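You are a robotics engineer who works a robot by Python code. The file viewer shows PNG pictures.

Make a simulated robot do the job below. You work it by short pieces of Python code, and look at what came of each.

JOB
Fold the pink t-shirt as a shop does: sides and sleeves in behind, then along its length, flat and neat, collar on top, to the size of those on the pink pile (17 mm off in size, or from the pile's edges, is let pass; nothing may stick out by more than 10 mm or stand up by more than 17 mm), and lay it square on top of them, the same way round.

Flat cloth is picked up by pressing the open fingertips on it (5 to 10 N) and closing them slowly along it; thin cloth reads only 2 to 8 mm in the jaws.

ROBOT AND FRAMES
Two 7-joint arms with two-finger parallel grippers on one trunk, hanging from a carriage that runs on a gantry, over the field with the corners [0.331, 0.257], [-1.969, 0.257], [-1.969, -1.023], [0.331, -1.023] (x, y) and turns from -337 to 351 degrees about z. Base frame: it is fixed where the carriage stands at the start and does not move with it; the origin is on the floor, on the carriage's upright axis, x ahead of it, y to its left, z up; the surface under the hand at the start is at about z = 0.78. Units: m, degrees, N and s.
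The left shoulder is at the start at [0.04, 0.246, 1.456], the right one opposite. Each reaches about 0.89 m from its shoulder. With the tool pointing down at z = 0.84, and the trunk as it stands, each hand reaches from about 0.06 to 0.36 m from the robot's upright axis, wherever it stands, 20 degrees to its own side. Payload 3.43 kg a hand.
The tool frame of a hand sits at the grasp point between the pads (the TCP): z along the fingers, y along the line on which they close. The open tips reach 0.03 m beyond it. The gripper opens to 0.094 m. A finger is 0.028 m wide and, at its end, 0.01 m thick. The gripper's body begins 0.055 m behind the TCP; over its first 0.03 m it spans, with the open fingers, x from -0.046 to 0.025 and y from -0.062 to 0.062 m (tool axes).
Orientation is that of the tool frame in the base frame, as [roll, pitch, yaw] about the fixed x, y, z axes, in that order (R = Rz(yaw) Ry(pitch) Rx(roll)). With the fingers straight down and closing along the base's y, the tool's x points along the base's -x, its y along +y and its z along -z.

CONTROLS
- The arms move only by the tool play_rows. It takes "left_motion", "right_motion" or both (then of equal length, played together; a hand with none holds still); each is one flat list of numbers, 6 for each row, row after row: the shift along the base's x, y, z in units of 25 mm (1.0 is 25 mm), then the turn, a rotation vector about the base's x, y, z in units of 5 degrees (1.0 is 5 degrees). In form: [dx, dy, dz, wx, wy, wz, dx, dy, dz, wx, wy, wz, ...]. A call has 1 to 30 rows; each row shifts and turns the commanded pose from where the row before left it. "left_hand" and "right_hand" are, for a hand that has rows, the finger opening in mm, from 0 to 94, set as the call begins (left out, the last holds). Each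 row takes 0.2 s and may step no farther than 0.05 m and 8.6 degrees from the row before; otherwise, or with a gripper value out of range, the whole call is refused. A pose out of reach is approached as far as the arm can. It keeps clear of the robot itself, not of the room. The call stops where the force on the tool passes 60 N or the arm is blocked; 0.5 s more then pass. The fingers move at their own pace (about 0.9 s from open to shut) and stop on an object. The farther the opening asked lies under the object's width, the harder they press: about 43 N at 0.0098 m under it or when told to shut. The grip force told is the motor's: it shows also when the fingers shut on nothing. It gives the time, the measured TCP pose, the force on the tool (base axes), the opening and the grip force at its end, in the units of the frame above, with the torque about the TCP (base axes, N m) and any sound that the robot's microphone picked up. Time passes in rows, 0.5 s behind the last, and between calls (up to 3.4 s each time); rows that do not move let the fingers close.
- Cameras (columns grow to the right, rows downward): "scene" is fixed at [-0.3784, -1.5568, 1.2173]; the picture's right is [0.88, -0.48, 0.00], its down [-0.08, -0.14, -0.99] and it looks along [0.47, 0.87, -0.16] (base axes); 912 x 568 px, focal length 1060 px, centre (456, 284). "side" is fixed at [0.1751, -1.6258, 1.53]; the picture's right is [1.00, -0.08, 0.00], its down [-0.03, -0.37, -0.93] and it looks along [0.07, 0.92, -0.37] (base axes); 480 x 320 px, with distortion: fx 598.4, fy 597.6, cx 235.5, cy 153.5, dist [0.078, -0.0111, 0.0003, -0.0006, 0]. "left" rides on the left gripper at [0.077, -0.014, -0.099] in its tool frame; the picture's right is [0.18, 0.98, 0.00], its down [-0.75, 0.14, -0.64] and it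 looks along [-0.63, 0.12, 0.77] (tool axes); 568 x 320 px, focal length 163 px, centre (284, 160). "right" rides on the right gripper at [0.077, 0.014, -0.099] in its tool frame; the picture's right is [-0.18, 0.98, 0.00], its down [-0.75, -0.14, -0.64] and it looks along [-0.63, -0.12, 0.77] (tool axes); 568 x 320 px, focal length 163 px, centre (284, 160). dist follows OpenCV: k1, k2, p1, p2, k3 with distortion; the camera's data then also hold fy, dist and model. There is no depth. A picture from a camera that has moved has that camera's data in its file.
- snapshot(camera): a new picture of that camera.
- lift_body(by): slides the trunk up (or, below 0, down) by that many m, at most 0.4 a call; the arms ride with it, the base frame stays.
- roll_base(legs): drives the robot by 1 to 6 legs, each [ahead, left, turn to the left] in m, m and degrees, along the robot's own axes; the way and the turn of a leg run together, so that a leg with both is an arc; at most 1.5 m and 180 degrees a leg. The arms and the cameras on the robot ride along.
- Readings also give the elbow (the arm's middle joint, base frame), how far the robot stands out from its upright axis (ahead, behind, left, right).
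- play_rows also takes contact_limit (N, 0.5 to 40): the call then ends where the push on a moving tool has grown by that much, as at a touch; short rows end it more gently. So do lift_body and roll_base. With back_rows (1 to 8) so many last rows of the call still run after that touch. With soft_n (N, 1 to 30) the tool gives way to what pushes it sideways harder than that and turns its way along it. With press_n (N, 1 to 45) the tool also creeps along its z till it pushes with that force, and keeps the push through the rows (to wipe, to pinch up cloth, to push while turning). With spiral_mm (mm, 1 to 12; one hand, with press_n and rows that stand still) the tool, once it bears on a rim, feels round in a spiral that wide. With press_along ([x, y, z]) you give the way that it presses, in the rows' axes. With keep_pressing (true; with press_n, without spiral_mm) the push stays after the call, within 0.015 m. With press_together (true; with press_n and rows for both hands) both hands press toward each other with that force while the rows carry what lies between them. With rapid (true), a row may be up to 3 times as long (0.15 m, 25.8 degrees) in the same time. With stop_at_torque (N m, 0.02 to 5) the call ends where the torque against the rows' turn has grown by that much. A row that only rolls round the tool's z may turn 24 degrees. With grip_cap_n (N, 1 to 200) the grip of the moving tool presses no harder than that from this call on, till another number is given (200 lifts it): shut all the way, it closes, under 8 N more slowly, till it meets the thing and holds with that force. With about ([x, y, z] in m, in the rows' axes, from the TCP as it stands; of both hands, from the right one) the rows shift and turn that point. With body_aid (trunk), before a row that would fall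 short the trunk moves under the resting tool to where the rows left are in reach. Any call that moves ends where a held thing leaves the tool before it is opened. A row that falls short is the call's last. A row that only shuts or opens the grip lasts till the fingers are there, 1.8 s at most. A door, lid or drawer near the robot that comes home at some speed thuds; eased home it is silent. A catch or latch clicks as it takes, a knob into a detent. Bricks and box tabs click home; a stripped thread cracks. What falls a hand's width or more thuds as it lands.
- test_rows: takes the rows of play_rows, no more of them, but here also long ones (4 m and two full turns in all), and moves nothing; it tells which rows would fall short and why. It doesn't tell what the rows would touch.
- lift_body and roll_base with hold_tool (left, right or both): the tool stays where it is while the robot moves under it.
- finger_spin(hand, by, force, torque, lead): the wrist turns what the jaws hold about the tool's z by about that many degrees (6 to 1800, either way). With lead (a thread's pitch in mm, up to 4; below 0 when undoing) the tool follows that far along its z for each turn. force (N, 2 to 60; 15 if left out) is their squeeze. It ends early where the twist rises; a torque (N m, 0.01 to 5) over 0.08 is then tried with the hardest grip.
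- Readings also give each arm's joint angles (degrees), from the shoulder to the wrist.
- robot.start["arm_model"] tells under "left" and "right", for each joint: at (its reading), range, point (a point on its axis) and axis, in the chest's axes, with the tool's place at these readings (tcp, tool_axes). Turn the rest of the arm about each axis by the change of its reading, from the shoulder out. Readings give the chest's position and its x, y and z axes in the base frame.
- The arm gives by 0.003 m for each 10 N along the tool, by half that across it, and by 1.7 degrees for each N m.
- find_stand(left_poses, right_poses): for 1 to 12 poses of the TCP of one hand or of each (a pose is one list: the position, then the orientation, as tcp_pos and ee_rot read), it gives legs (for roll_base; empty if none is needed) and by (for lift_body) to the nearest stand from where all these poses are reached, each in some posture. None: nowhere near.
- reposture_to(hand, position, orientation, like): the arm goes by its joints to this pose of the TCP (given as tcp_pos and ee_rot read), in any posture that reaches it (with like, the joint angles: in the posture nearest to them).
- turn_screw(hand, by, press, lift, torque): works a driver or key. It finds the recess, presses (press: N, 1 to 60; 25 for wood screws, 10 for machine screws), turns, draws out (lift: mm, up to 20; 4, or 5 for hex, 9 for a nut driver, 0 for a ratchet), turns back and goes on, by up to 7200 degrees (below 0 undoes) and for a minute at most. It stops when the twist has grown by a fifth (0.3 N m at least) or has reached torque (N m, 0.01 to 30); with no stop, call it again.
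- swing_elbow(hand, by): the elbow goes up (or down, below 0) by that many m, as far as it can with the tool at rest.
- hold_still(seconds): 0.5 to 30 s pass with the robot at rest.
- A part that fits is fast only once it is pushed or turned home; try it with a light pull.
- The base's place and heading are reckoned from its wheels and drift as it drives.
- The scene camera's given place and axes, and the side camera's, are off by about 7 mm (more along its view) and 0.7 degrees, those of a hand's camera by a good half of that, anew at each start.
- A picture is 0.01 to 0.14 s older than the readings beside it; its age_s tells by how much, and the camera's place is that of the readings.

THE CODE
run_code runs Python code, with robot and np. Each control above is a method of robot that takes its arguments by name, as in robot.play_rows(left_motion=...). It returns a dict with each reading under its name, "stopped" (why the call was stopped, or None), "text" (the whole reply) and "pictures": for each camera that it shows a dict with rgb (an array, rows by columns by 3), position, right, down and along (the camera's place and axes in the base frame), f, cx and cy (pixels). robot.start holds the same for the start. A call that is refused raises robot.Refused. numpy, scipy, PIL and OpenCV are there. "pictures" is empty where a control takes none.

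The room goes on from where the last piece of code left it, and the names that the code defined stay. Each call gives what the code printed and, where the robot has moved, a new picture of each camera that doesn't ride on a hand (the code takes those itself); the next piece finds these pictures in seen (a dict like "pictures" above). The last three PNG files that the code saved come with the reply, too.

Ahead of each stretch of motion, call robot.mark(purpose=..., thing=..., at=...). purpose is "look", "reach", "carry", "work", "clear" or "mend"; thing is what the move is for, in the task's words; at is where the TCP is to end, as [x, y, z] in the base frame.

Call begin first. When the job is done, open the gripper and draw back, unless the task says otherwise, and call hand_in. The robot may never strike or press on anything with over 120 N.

Request:
begin()

```text
The code runs in /workdir/runs/start0.
time_s: 0.0
left_tcp_pos: [0.3897, -0.0455, 1.0708]
left_ee_rot: [-180.0, 0.0, -179.9]
left_contact_force: [0.0, 0.0, 0.0]
left_wrist_torque: [0.0, 0.0, 0.0]
left_width: 0.094
left_gripper_force: 0.2
left_joint angles: [12.6, -7.7, -41.5, 100.6, 6.3, -115.2, 36.5]
left_elbow: [0.135, 0.18, 1.136]
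right_tcp_pos: [0.4313, -0.4872, 1.0885]
right_ee_rot: [-179.9, 0.0, 179.9]
right_contact_force: [0.0, 0.0, 0.0]
right_wrist_torque: [0.0, 0.0, 0.0]
right_width: 0.094
right_gripper_force: 0.1
right_joint angles: [92.0, 72.1, -111.0, 94.2, -70.9, -0.8, 111.9]
right_elbow: [0.172, -0.56, 1.449]
trunk travel left (down, up): [-0.609, 0.172]
robot x, y, heading: [-0.0006, -0.0008, -0.4]
stands out: [0.48, 0.09, 0.31, 0.63]
chest position: [0.0, 0.0, 1.456]
chest axes: [[1.0, 0.0, 0.0], [0.0, 1.0, 0.0], [0.0, 0.0, 1.0]]
at 0 s; pictures: scene, side
```

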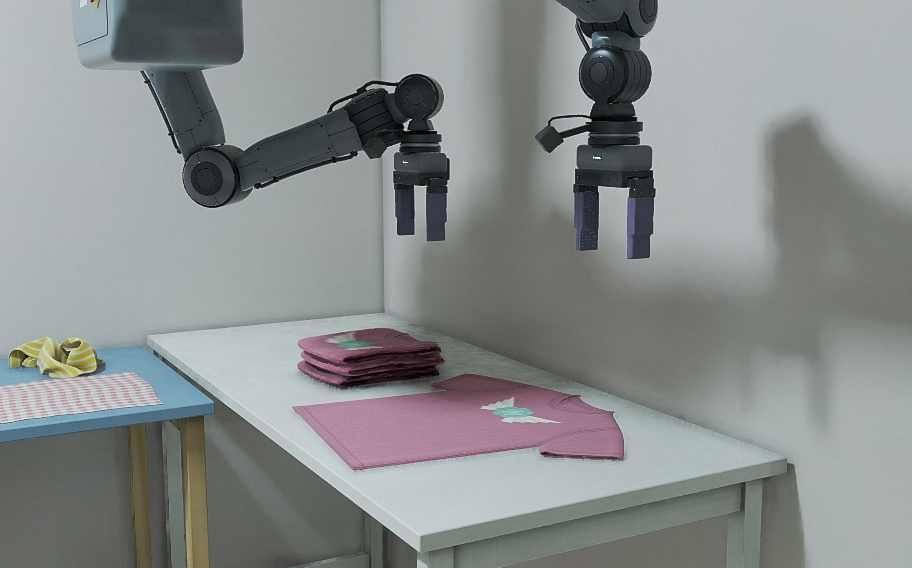

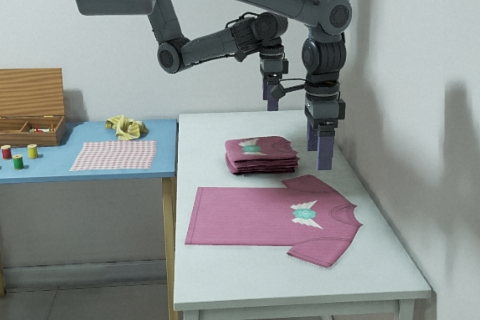

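```python
from PIL import Image
import cv2, json
print(robot.start.keys())
for k,v in robot.start.items():
    if k not in('pictures','text'): print(k,v)
P={}
for c in ['scene','side','left','right']:
    r=robot.snapshot(camera=c)
    p=r['pictures'][c]; P[c]=p
    print(c,{k:v for k,v in p.items() if k!='rgb'})
def save(name,im,s=1):
    im=Image.fromarray(np.asarray(im).astype(np.uint8))
    if s!=1: im=im.resize((int(im.width*s),int(im.height*s)),Image.LANCZOS)
    im.save(name)
save('l.png',P['left']['rgb'],2);save('r.png',P['right']['rgb'],2)
save('sc.png',P['scene']['rgb'][300:500,270:650],4)
```

```text
dict_keys(['stopped', 'text', 'time_s', 'left_tcp_pos', 'left_ee_rot', 'left_contact_force', 'left_wrist_torque', 'left_width', 'left_gripper_force', 'left_joint angles', 'left_elbow', 'right_tcp_pos', 'right_ee_rot', 'right_contact_force', 'right_wrist_torque', 'right_width', 'right_gripper_force', 'right_joint angles', 'right_elbow', 'trunk travel left (down, up)', 'robot x, y, heading', 'stands out', 'chest position', 'chest axes', 'pictures', 'arm_model'])
stopped None
time_s 0.0
left_tcp_pos [0.3897, -0.0455, 1.0708]
left_ee_rot [-180.0, 0.0, -179.9]
left_contact_force [0.0, 0.0, 0.0]
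left_wrist_torque [0.0, 0.0, 0.0]
left_width 0.094
left_gripper_force 0.2
left_joint angles [12.6, -7.7, -41.5, 100.6, 6.3, -115.2, 36.5]
left_elbow [0.135, 0.18, 1.136]
right_tcp_pos [0.4313, -0.4872, 1.0885]
right_ee_rot [-179.9, 0.0, 179.9]
right_contact_force [0.0, 0.0, 0.0]
right_wrist_torque [0.0, 0.0, 0.0]
right_width 0.094
right_gripper_force 0.1
right_joint angles [92.0, 72.1, -111.0, 94.2, -70.9, -0.8, 111.9]
right_elbow [0.172, -0.56, 1.449]
trunk travel left (down, up) [-0.609, 0.172]
robot x, y, heading [-0.0006, -0.0008, -0.4]
stands out [0.48, 0.09, 0.31, 0.63]
chest position [0.0, 0.0, 1.456]
chest axes [[1.0, 0.0, 0.0], [0.0, 1.0, 0.0], [0.0, 0.0, 1.0]]
arm_model {'left': {'at': [12.59, -7.7, -41.54, 100.56, 6.27, -115.19, 36.45], 'range': [[-66.0, 170.0], [-23.0, 147.0], [-147.0, 147.0], [2.0, 144.0], [-84.0, 84.0], [-115.0, 115.0], [-172.0, 172.0]], 'point': [[0.04, 0.1732, 0.0], [0.04, 0.2462, 0.0], [0.062, 0.2326, -0.0983], [0.1354, 0.1802, -0.3198], [0.3328, -0.0036, -0.2284], [0.3898, -0.0455, -0.1952], [0.3898, -0.0455, -0.2502]], 'axis': [[0.0, -1.0, 0.0], [0.976, 0.0, 0.218], [-0.216, 0.134, 0.9671], [-0.669, -0.7418, -0.0466], [-0.3427, 0.2522, 0.905], [-0.593, -0.8052, -0.0002], [0.0001, -0.0002, 1.0]], 'slides': [False, False, False, False, False, False, False], 'tcp': [0.3897, -0.0455, -0.3852], 'tool_axes': [[-1.0, -0.0014, 0.0001], [-0.0014, 1.0, 0.0002], [-0.0001, 0.0002, -1.0]]}, 'right': {'at': [92.03, 72.13, -111.0, 94.23, -70.93, -0.82, 111.91], 'range': [[-66.0, 170.0], [-23.0, 147.0], [-147.0, 147.0], [2.0, 144.0], [-84.0, 84.0], [-115.0, 115.0], [-172.0, 172.0]], 'point': [[0.04, -0.1732, 0.0], [0.04, -0.2462, 0.0], [0.0712, -0.3429, 0.0011], [0.1721, -0.5597, -0.0065], [0.4316, -0.488, -0.0994], [0.4312, -0.487, -0.1775], [0.4312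, -0.4871, -0.2325]], 'axis': [[0.0, -1.0, 0.0], [0.0354, 0.0, -0.9994], [0.3067, -0.9517, 0.0109], [0.3078, 0.11, 0.9451], [0.3722, -0.928, -0.0132], [0.9281, 0.3723, 0.0002], [0.0006, -0.0009, -1.0]], 'slides': [False, False, False, False, False, False, False], 'tcp': [0.4313, -0.4872, -0.3675], 'tool_axes': [[-1.0, 0.0009, -0.0006], [0.0009, 1.0, -0.0009], [0.0006, -0.0009, -1.0]]}}
scene {'position': array([-0.3784, -1.5568,  1.2173]), 'right': array([ 0.8773, -0.48  ,  0.    ]), 'down': array([-0.0783, -0.143 , -0.9866]), 'along': array([ 0.4736,  0.8655, -0.163 ]), 'f': 1059.9, 'cx': 456.0, 'cy': 284.0, 'age_s': 0.074}
side {'position': array([ 0.1751, -1.6258,  1.53  ]), 'right': array([ 0.9971, -0.0763,  0.    ]), 'down': array([-0.0286, -0.3734, -0.9272]), 'along': array([ 0.0707,  0.9245, -0.3745]), 'f': 598.4, 'cx': 235.5, 'cy': 153.5, 'fy': 597.6, 'dist': array([ 0.078 , -0.0111,  0.0003, -0.0006,  0.    ]), 'model': 'radial', 'age_s': 0.103}
left {'position': array([ 0.314 , -0.0585,  1.1694]), 'right': array([-1.845e-01,  9.828e-01,  5.000e-04]), 'down': array([0.7535, 0.141 , 0.6421]), 'along': array([ 0.631 ,  0.1189, -0.7666]), 'f': 162.6, 'cx': 284.0, 'cy': 160.0, 'age_s': 0.078}
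right {'position': array([ 0.3549, -0.4726,  1.1885]), 'right': array([ 1.862e-01,  9.825e-01, -5.000e-04]), 'down': array([ 0.7529, -0.1424,  0.6426]), 'along': array([ 0.6313, -0.12  , -0.7662]), 'f': 162.6, 'cx': 284.0, 'cy': 160.0, 'age_s': 0.078}
at 0 s; pictures: l.png, r.png, sc.png
```

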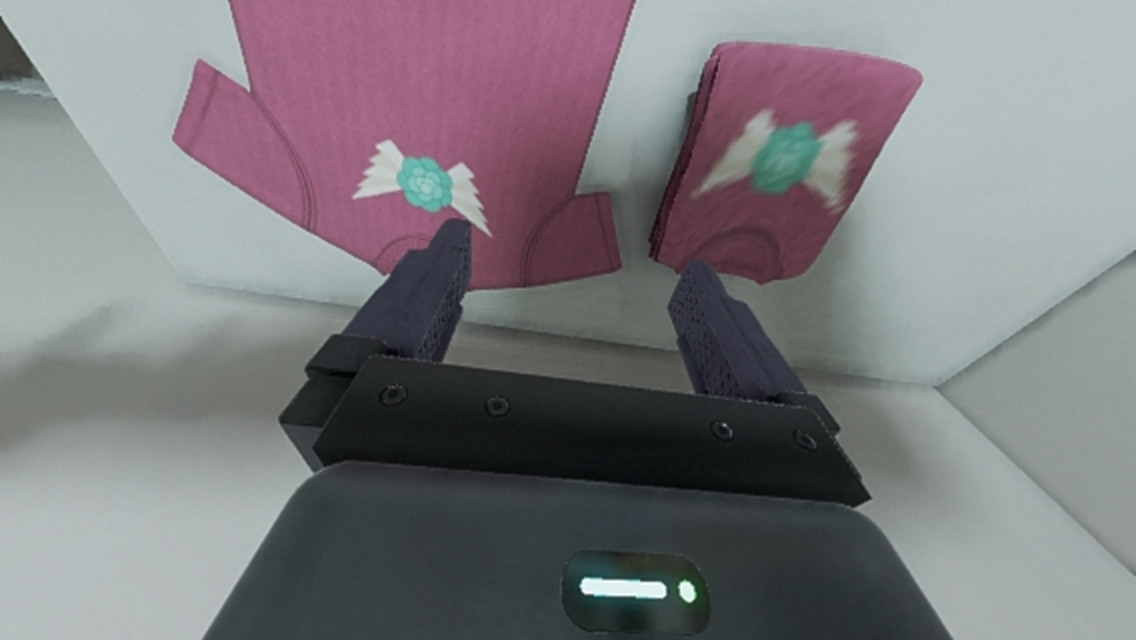

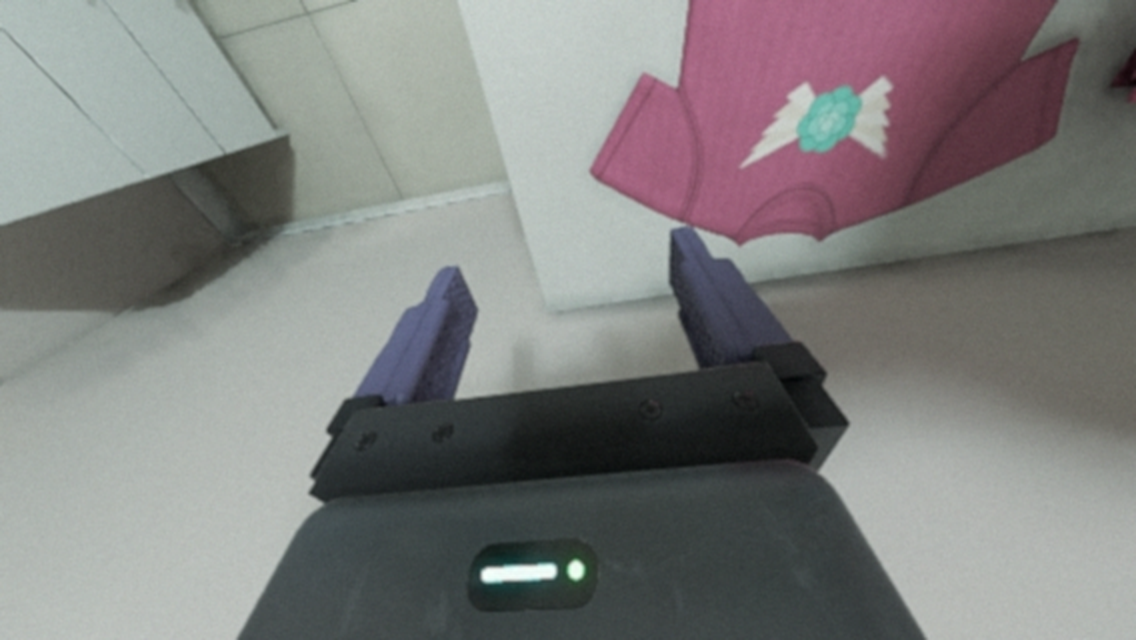

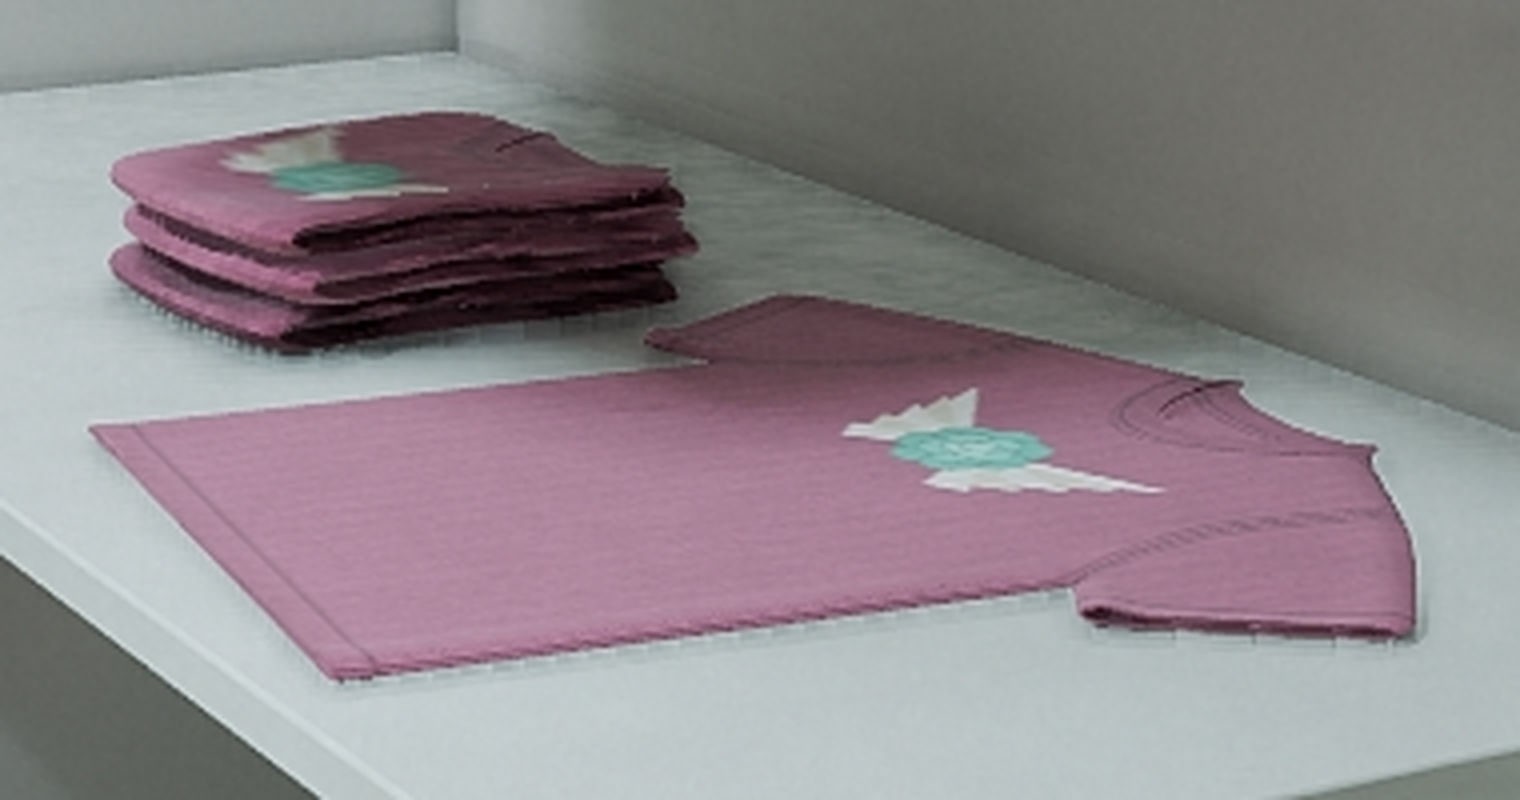

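```python
def proj(p,X):
    X=np.asarray(X,float); d=X-p['position']
    z=d@p['along']; x=d@p['right']/z; y=d@p['down']/z
    if 'dist' in p:
        k1,k2,p1,p2,k3=p['dist']; r2=x*x+y*y; k=1+k1*r2+k2*r2**2+k3*r2**3
        x,y=x*k+2*p1*x*y+p2*(r2+2*x*x), y*k+p1*(r2+2*y*y)+2*p2*x*y
    return np.stack([p['cx']+p['f']*x,p['cy']+p.get('fy',p['f'])*y],-1),z
def ray(p,u,v):
    x=(u-p['cx'])/p['f']; y=(v-p['cy'])/p.get('fy',p['f'])
    if 'dist' in p:
        x,y=cv2.undistortPoints(np.array([[[x,y]]],float),np.eye(3),np.array(p['dist']))[0,0]
    d=p['along']+x*p['right']+y*p['down']; return d/np.linalg.norm(d)
def onz(p,u,v,z):
    d=ray(p,u,v); return p['position']+d*(z-p['position'][2])/d[2]
def tri(obs):
    A=np.zeros((3,3));b=np.zeros(3)
    for p,u,v in obs:
        d=ray(p,u,v);M=np.eye(3)-np.outer(d,d);A+=M;b+=M@p['position']
    X=np.linalg.solve(A,b); return X,[np.round(proj(p,X)[0]-[u,v],1) for p,u,v in obs]
def top(p,z,xr=(0.1,0.85),yr=(-0.7,0.35),s=1000,grid=True):
    # picture: columns = -y (left is +y), rows = -x (up is +x)
    ys=np.arange(yr[1],yr[0],-1/s); xs=np.arange(xr[1],xr[0],-1/s)
    Y,X=np.meshgrid(ys,xs); W=np.stack([X,Y,np.full_like(X,z)],-1)
    uv,zz=proj(p,W); uv[zz<=0.01]=-10
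    im=cv2.remap(np.ascontiguousarray(p['rgb']),(uv[...,0]-0.5).astype(np.float32),(uv[...,1]-0.5).astype(np.float32),cv2.INTER_CUBIC)
    if grid:
        o=im.copy()
        for x in np.arange(np.ceil(xr[0]*20)/20,xr[1],0.05):
            r=int(round((xr[1]-x)*s)); cv2.line(o,(0,r),(im.shape[1],r),(0,0,255),1)
        for y in np.arange(np.ceil(yr[0]*20)/20,yr[1],0.05):
            c=int(round((yr[1]-y)*s)); cv2.line(o,(c,0),(c,im.shape[0]),(0,0,255),1)
        im=cv2.addWeighted(im,0.75,o,0.25,0)
        for x in np.arange(np.ceil(xr[0]*20)/20,xr[1],0.05):
            r=int(round((xr[1]-x)*s)); cv2.putText(im,'%.2f'%x,(2,r-2),0,0.4,(255,255,0),1)
        for y in np.arange(np.ceil(yr[0]*20)/20,yr[1],0.05):
            c=int(round((yr[1]-y)*s)); cv2.putText(im,'%.2f'%y,(c+1,12),0,0.35,(255,255,0),1)
    return im
P0=dict(P)
save('a.png',top(P['scene'],0.78));save('b.png',top(P['side'],0.78))
save('c.png',np.vstack([top(P['left'],0.78,xr=(0.25,0.85)),top(P['right'],0.78,xr=(0.25,0.85))]))
```

```text
at 0 s; pictures: a.png, b.png, c.png
```

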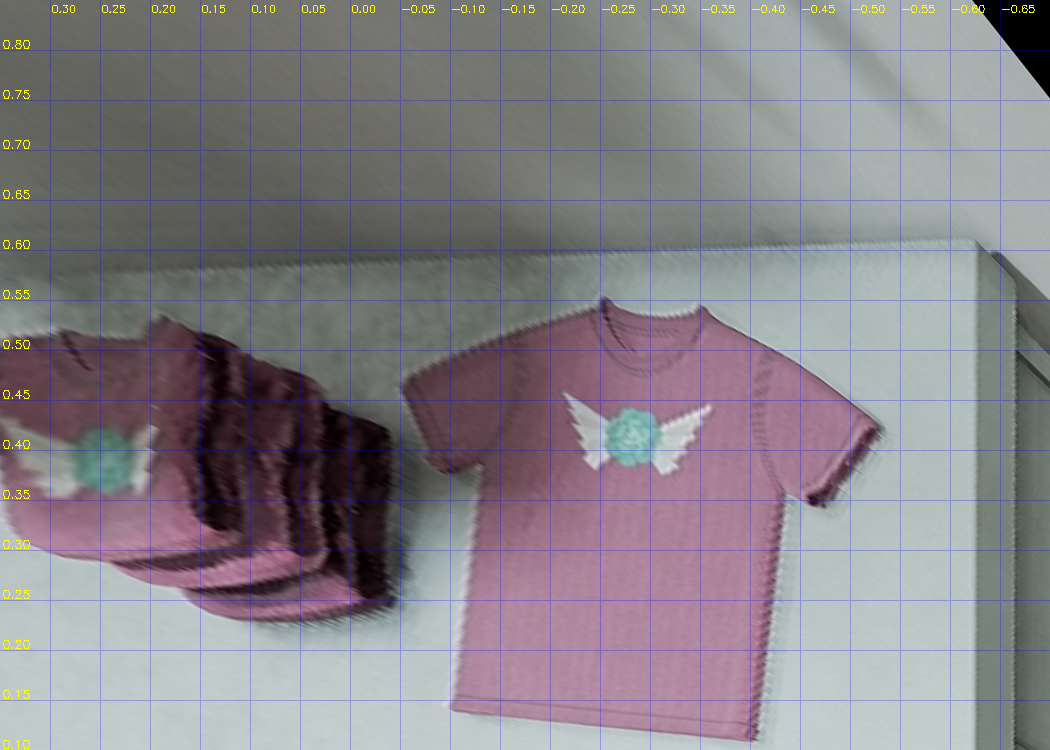

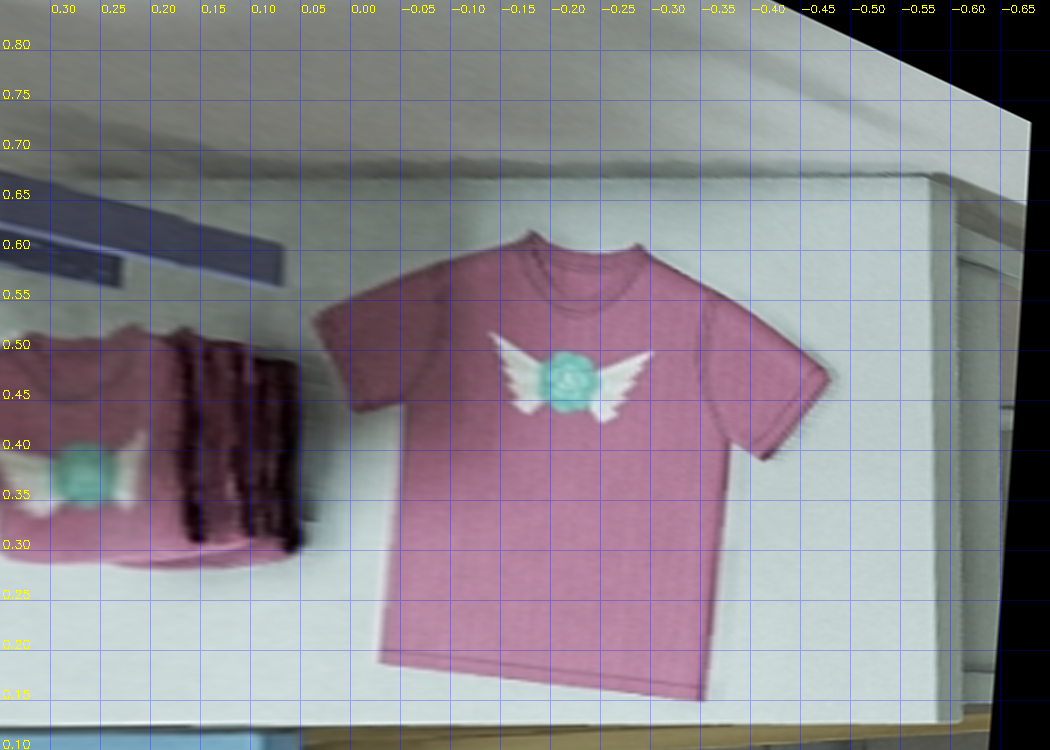

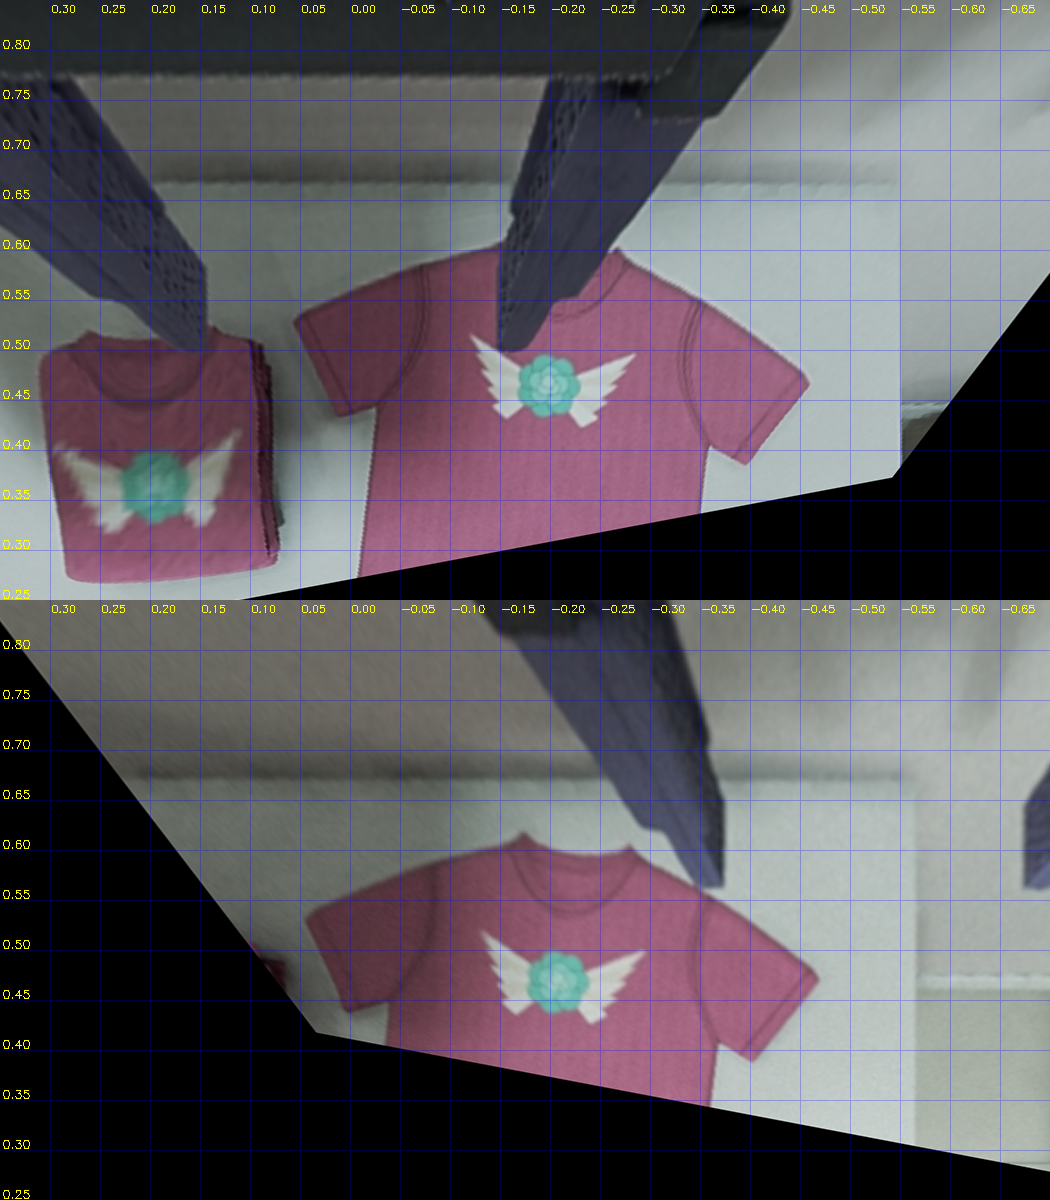

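```python
from scipy.optimize import least_squares
from scipy.spatial.transform import Rotation as Rot
F={'scene':dict(hL=(452,711),hR=(757,741),aL=(481,464),aR=(785,493),sL=(402,388),sR=(882,430),cL=(604,297),cR=(703,305),fl=(634,438),wL=(564,391),wR=(712,405),tc=(976,239)),
'side':dict(hL=(379,662),hR=(706,700),aL=(404,403),aR=(730,441),sL=(314,319),sR=(830,376),cL=(531,231),cR=(640,244),fl=(568,382),wL=(489,331),wR=(655,351),tc=(930,177)),
'left':dict(aL=(376,407),aR=(709,446),sL=(294,322),sR=(810,382),cR=(618,248),fl=(549,385),wL=(471,335),wR=(637,353)),
'right':dict(aL=(388,403),aR=(718,442),sL=(305,317),sR=(819,378),cL=(523,232),cR=(631,245),fl=(558,382),wL=(481,331),wR=(646,350),tc=(915,178))}
OBS={c:{k:proj(P0[c],[0.85-r/1000,0.35-cc/1000,0.78])[0] for k,(cc,r) in d.items()} for c,d in F.items()}
save('a.png',P0['scene']['rgb'][290:568,130:820],2.2)
save('b.png',P0['side']['rgb'][100:320,160:450],5)
save('c.png',P0['left']['rgb'][0:210,300:500],6)
print(robot.test_rows(left_motion=[0,0,-4,0,0,0]))
```

```text
{'stopped': None, 'text': 'every row is in reach', 'every row is in reach': '', 'pictures': {}}
at 0 s; pictures: scene, side, a.png, b.png, c.png
```

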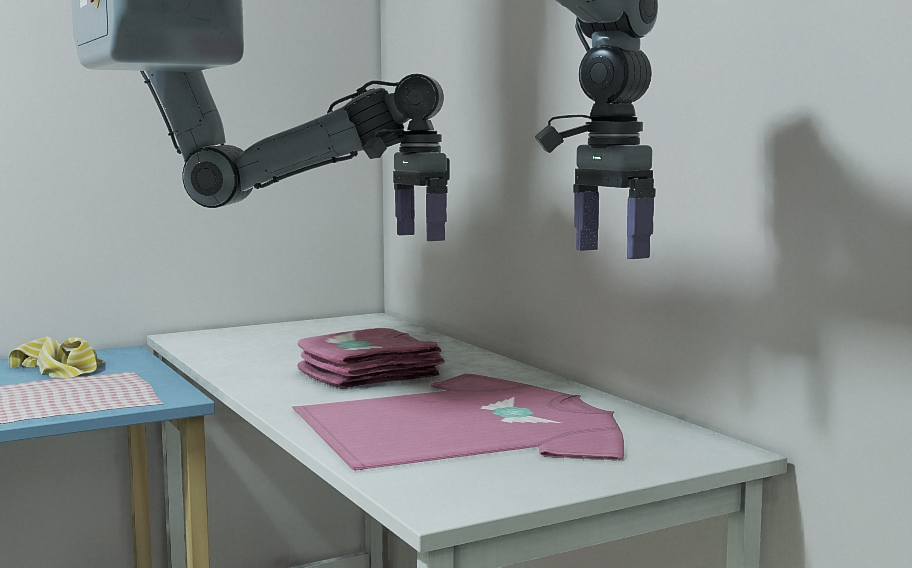

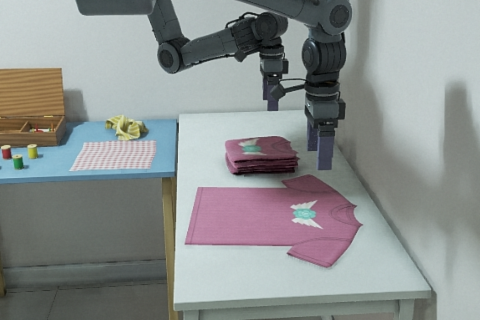

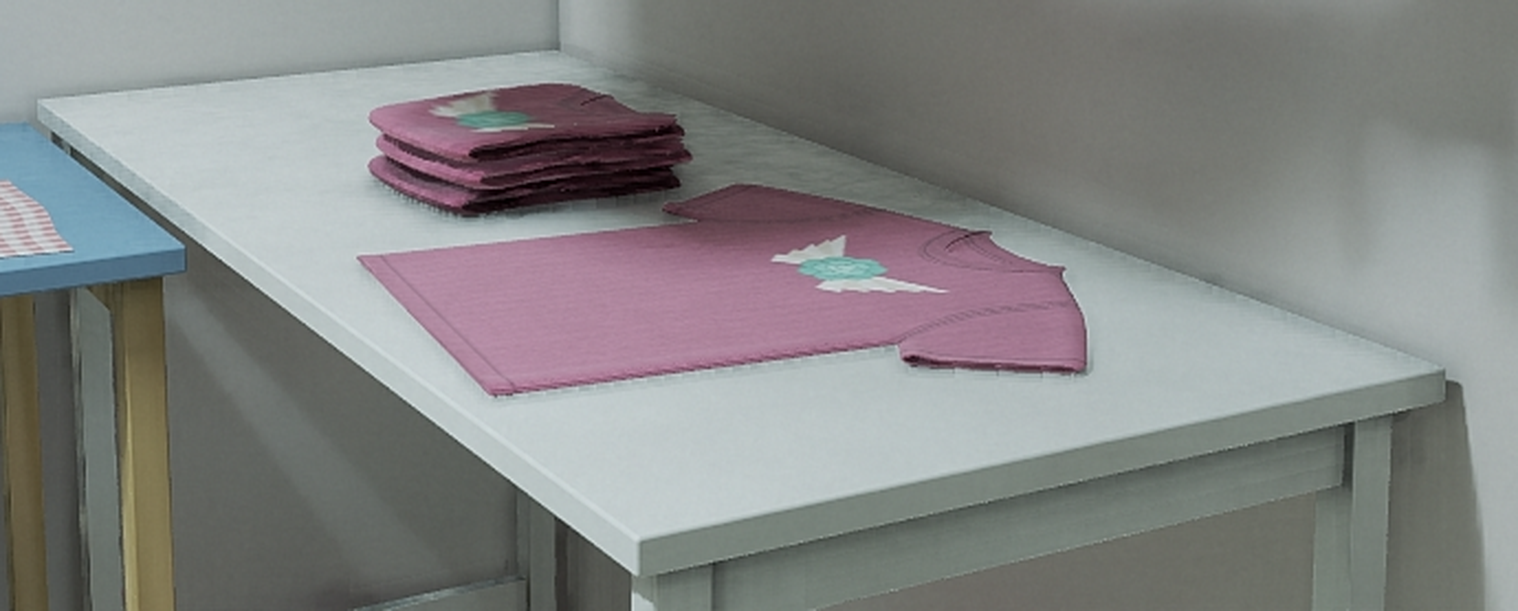

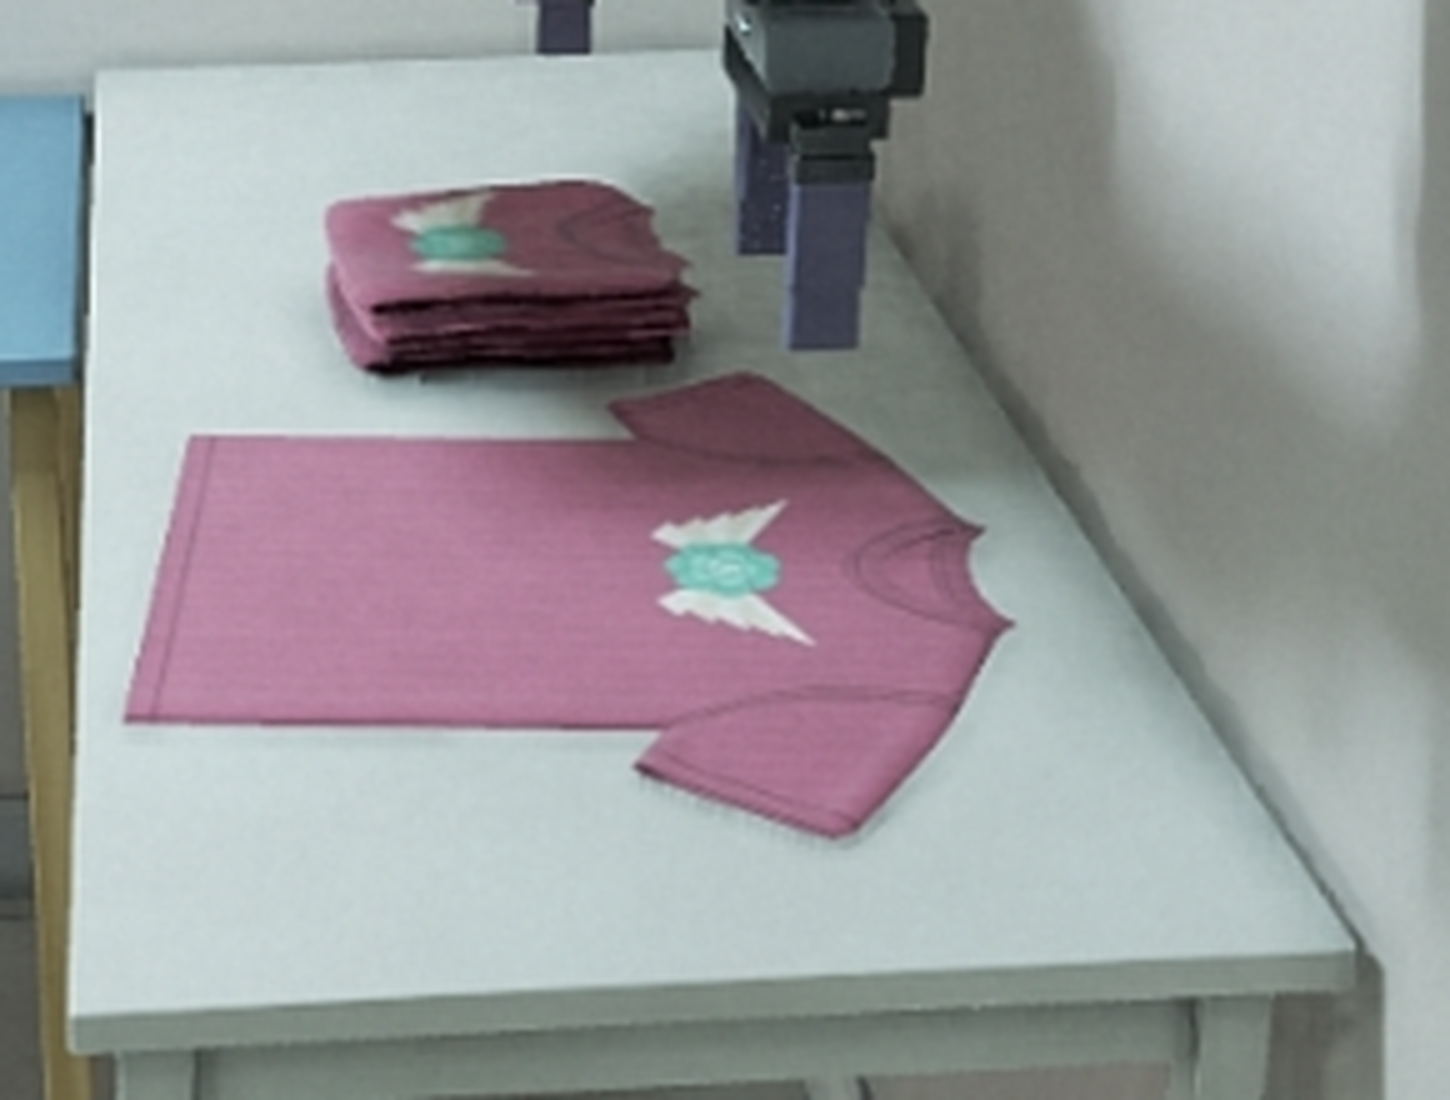

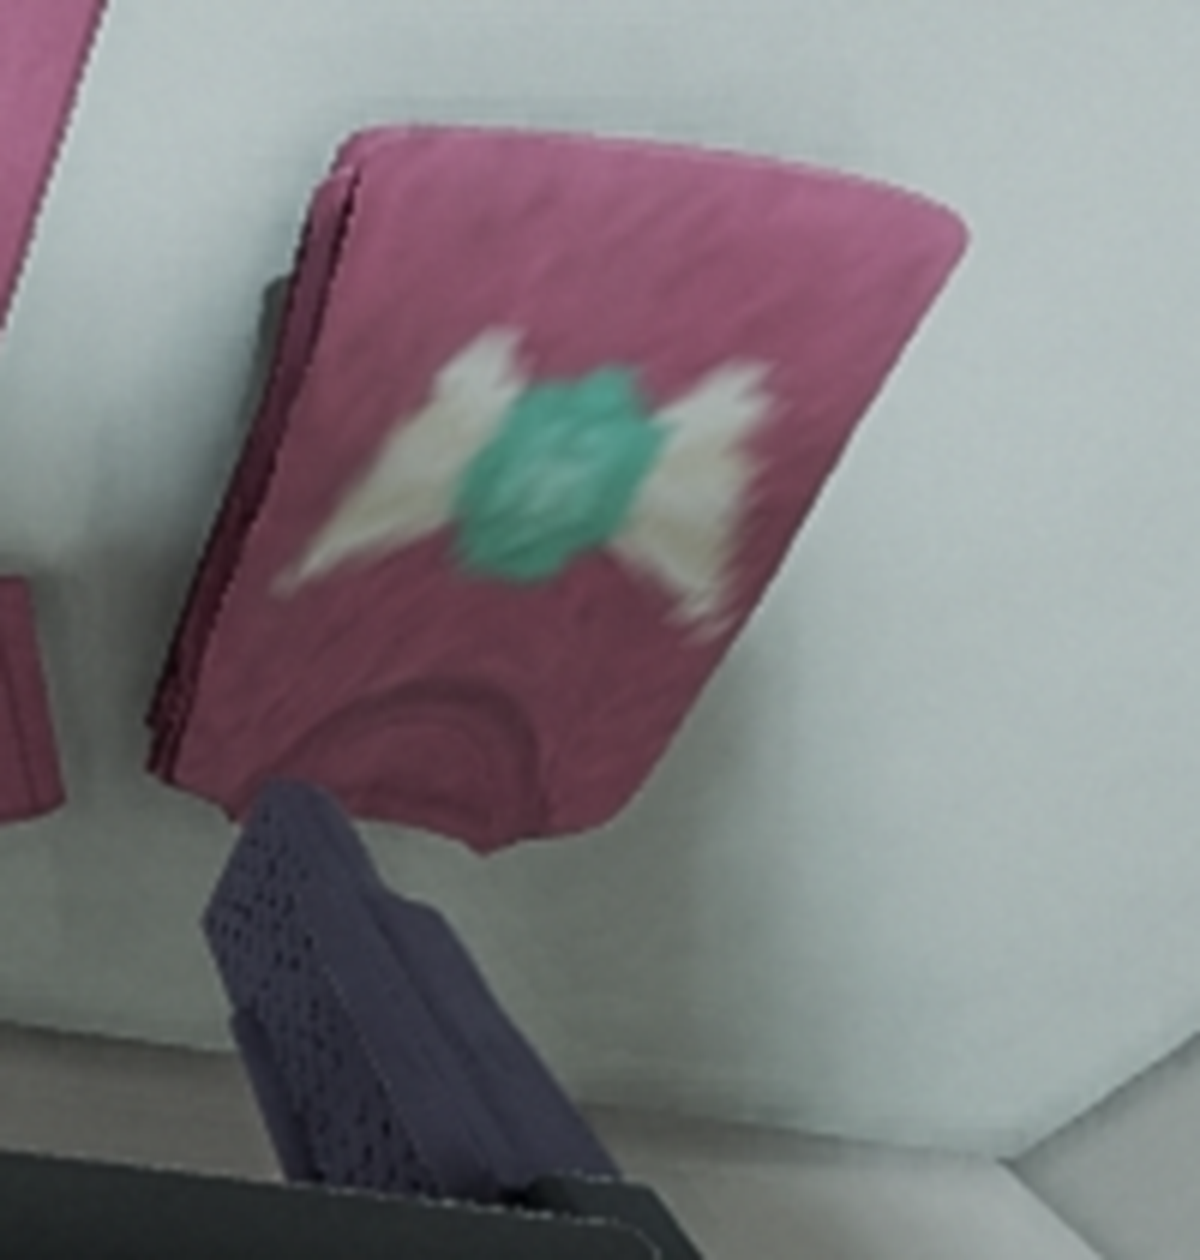

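```python
def crop(p,x0,y0,x1,y1,s,name,pts=None):
    im=np.array(Image.fromarray(p['rgb'][y0:y1,x0:x1]).resize((int((x1-x0)*s),int((y1-y0)*s)),Image.BICUBIC))
    if pts is not None:
        for X in pts:
            u=(proj(p,X)[0]-[x0,y0])*s; cv2.circle(im,(int(u[0]),int(u[1])),3,(255,255,0),-1)
    if name: save(name,im)
    return im
def tips(r,h):
    R=Rot.from_euler('xyz',r[h+'_ee_rot'],degrees=True).as_matrix(); t=np.array(r[h+'_tcp_pos']); w=r[h+'_width']/2
    return [t+R@np.array([a,s*(w+b),0.03]) for s in(-1,1) for a in(-.014,.014) for b in(0,0.01)]
crop(P0['scene'],380,180,670,280,5,'a.png',tips(robot.start,'left')+tips(robot.start,'right'))
crop(P0['left'],190,90,420,210,6,'b.png',tips(robot.start,'left'))
crop(P0['right'],170,90,400,210,6,'c.png',tips(robot.start,'right'))
```

```text
at 0 s; pictures: a.png, b.png, c.png
```

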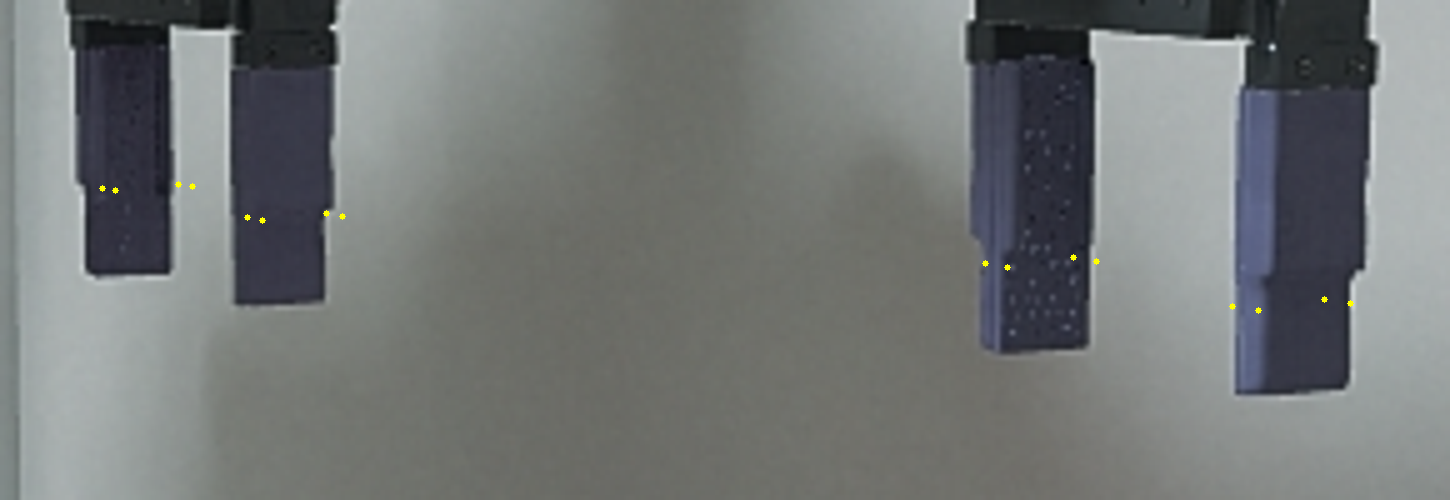

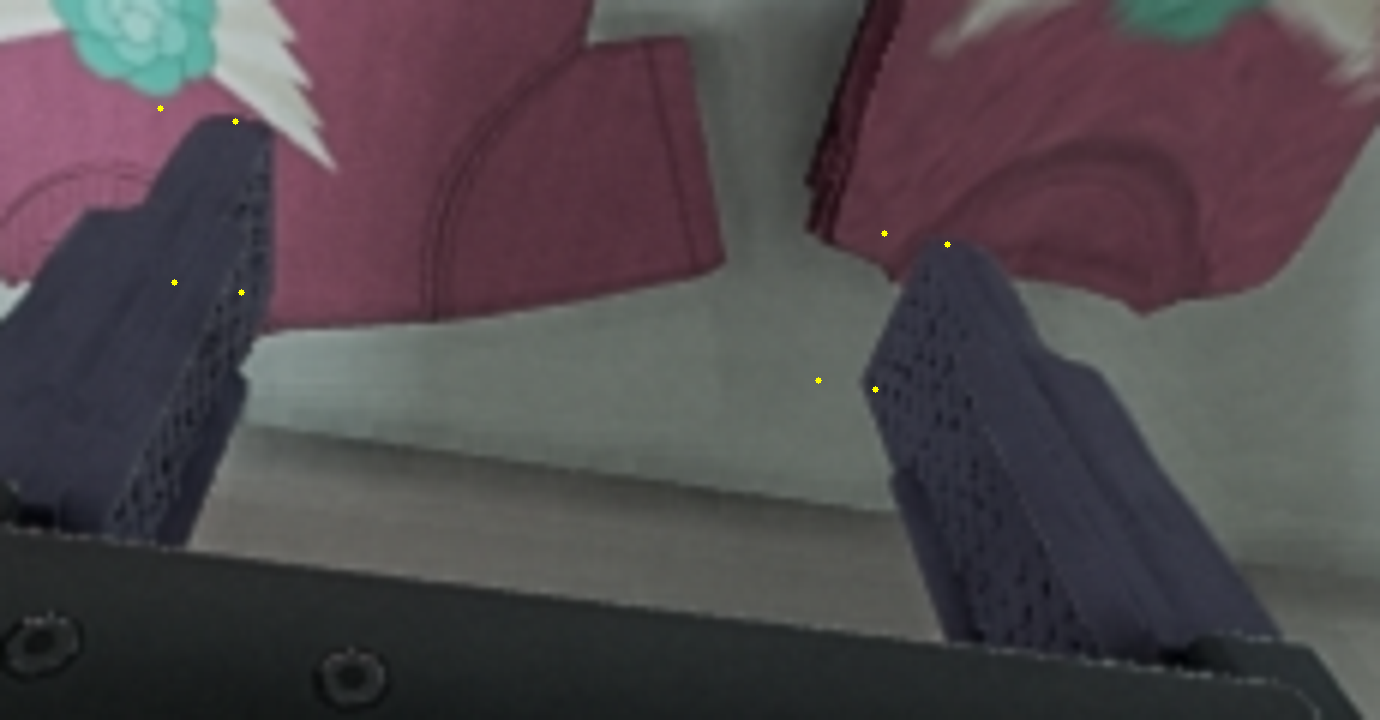

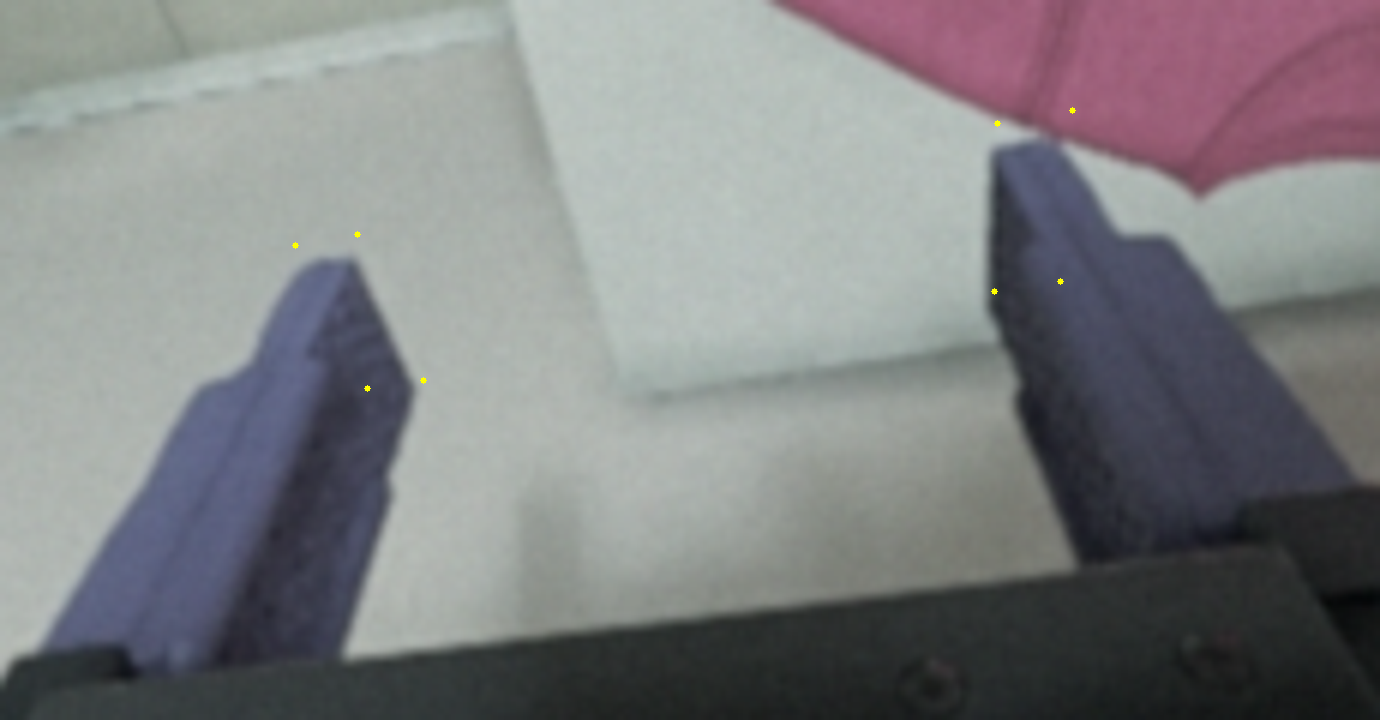

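```python
def Rof(r,h): return Rot.from_euler('xyz',r[h+'_ee_rot'],degrees=True).as_matrix()
def corr(p,q):
    # q: dpos (in camera axes), rotvec (camera axes)
    A=np.stack([p['right'],p['down'],p['along']],1); U,_,Vt=np.linalg.svd(A); A=U@Vt
    B=A@Rot.from_rotvec(q[3:6]).as_matrix(); o=dict(p)
    o['position']=p['position']+A@q[:3]; o['right'],o['down'],o['along']=B.T; return o
def tp(r,h,v): return np.array(r[h+'_tcp_pos'])+Rof(r,h)@np.array(v)
S=robot.start
# known points: (camera, list of 3D pts averaged, pixel)
K=[]
def sc(x,y): return np.array([380+x/5,180+y/5])
K+=[('scene',[tp(S,'left',[0,0.052,.03])],sc(129,275),0.6),('scene',[tp(S,'left',[0,-0.052,.03])],sc(279,303),0.6),
    ('scene',[tp(S,'right',[0,0.052,.03])],sc(1035,350),0.6),('scene',[tp(S,'right',[0,-0.052,.03])],sc(1292,391),0.6),
    ('side',[tp(S,'right',[0,-0.056,.03])],np.array([324.8,169.8]),0.5),('side',[tp(S,'left',[0,-0.056,.03])],np.array([272.6,110.8]),0.5)]
for h,x0,a,b,c_,d in[('left',190,(275,122),(272,300),(925,240),(863,383)),('right',170,(352,258),(415,392),(992,150),(987,300))]:
    for s,(u,v) in((-1,(a,b)),(1,(c_,d))):
        K.append((h,[tp(S,h,[.013,s*.047,.03]),tp(S,h,[-.013,s*.047,.03])],np.array([x0,90])+(np.array(u)+v)/12,1.0))
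def s1(x,y): return np.array([130+x/2.2,290+y/2.2])
def s2(x,y): return np.array([160+x/5,100+y/5])
# table corners: t1 near-right(-x,-y), t2 (-x,+y), tc (+x,-y), t3 (+x,+y)
TB=[('scene','t1',s1(638,541)),('scene','t2',s1(37,99)),('scene','tc',s1(1445,370)),('scene','t3',s1(555,50)),
    ('side','t1',s2(73,1018)),('side','t2',s2(96,72)),('side','tc',s2(1354,950)),('right','tc',np.array([170+633/6,90+398/6])),('left','t3',np.array([300+1000/6,1158/6]))]
names=['hL','hR','aL','aR','sL','sR','cL','cR','fl','wL','wR']
cams=['scene','side','left','right']
def unpack(x):
    Q={c:x[6*i:6*i+6] for i,c in enumerate(cams)}; zt=x[24]; x0,x1,y0,y1,th=x[25:30]
    pts={n:np.array([x[30+2*i],x[31+2*i],zt+0.005]) for i,n in enumerate(names)}
    Rz=Rot.from_euler('z',th).as_matrix()
    for n,(a,b) in dict(t1=(x0,y0),t2=(x0,y1),tc=(x1,y0),t3=(x1,y1)).items(): pts[n]=Rz@np.array([a,b,zt])
    return Q,zt,pts
def res(x):
    Q,zt,pts=unpack(x); C={c:corr(P0[c],Q[c]) for c in cams}; r=[]
    for c in cams:
        for n in names:
            if n in OBS[c]: r+=list((proj(C[c],pts[n])[0]-OBS[c][n])/(1.0 if c=='scene' else 0.6))
        f=1 if c in('scene','side') else 0.6
        r+=list(Q[c][:3]/(0.006*f))+list(Q[c][3:]/np.radians(0.6*f))
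    for c,n,uv in TB: r+=list((proj(C[c],pts[n])[0]-uv)/1.0)
    for c,Xs,uv,sg in K: r+=list((np.mean([proj(C[c],X)[0] for X in Xs],0)-uv)/sg)
    r.append((zt-0.78)/0.006)
    return np.array(r)
x0=np.r_[np.zeros(24),0.78,0.127,0.67,-0.56,0.6,0,np.array([[0.85-F['side'][n][1]/1000,0.35-F['side'][n][0]/1000] for n in names]).ravel()]
sol=least_squares(res,x0,loss='soft_l1',x_scale=0.01)
Q,ZT,pts=unpack(sol.x)
np.set_printoptions(precision=4,suppress=True,linewidth=160)
print(ZT,sol.x[25:30],np.sqrt(np.mean(sol.fun**2)),np.abs(sol.fun).max())
for c in cams: print(c,Q[c][:3],np.degrees(Q[c][3:]))
for n in pts: print(n,pts[n])
C0={c:corr(P0[c],Q[c]) for c in cams}
def lc(x,y): return (300+x/6,y/6)
for nm,o in dict(flower=[(C0['left'],*lc(560,472)),(C0['scene'],*s1(490,120)),(C0['side'],*s2(458,243))],
   wing=[(C0['left'],*lc(272,592)),(C0['scene'],*s1(555,125)),(C0['side'],*s2(535,275))],
   corner=[(C0['left'],*lc(172,778)),(C0['scene'],*s1(676,114)),(C0['side'],*s2(676,283))],
   collarL=[(C0['left'],*lc(485,855)),(C0['scene'],*s1(613,95)),(C0['side'],*s2(652,209))]).items(): print(nm,tri(o))
save('a.png',np.vstack([top(C0['scene'],ZT+.005,xr=(0.1,0.7)),top(C0['side'],ZT+.005,xr=(0.1,0.7))]))
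```

```text
0.775549578639738 [ 0.1222  0.6729 -0.561   0.7088 -0.0003] 0.5722374380102699 2.1806047779242355
scene [-0.0067 -0.0054  0.0131] [0.7513 0.3885 0.1872]
side [-0.0041 -0.0077  0.0023] [0.0462 0.0079 0.5499]
left [-0.0052 -0.0007  0.0004] [-0.071  -0.1656 -0.0332]
right [ 0.0001 -0.0021 -0.0016] [0.0528 0.3258 0.0781]
hL [ 0.1826 -0.0039  0.7805]
hR [ 0.1436 -0.3361  0.7805]
aL [ 0.4441 -0.0329  0.7805]
aR [ 0.4049 -0.365   0.7805]
sL [0.529  0.0503 0.7805]
sR [ 0.4694 -0.4667  0.7805]
cL [ 0.6162 -0.1687  0.7805]
cR [ 0.6035 -0.2766  0.7805]
fl [ 0.4651 -0.2043  0.7805]
wL [ 0.5162 -0.1269  0.7805]
wR [ 0.4966 -0.2922  0.7805]
t1 [ 0.122  -0.561   0.7755]
t2 [0.1224 0.7088 0.7755]
tc [ 0.6727 -0.5611  0.7755]
t3 [0.6731 0.7086 0.7755]
flower (array([0.357 , 0.1544, 0.8334]), [array([-0.2,  0.9]), array([ 0.5, -0.1]), array([-0.7,  0.1])])
wing (array([0.3963, 0.0836, 0.8387]), [array([ 4.7, -4.4]), array([ 8.3, -0.3]), array([-1.1, -0. ])])
corner (array([0.4826, 0.071 , 0.8372]), [array([-0.4,  1. ]), array([0.7, 1.7]), array([-1. , -0.7])])
collarL (array([0.4951, 0.2142, 0.8294]), [array([-0.4,  0.3]), array([-0.7,  0.2]), array([ 0.1, -0.1])])
at 0 s; pictures: a.png
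```

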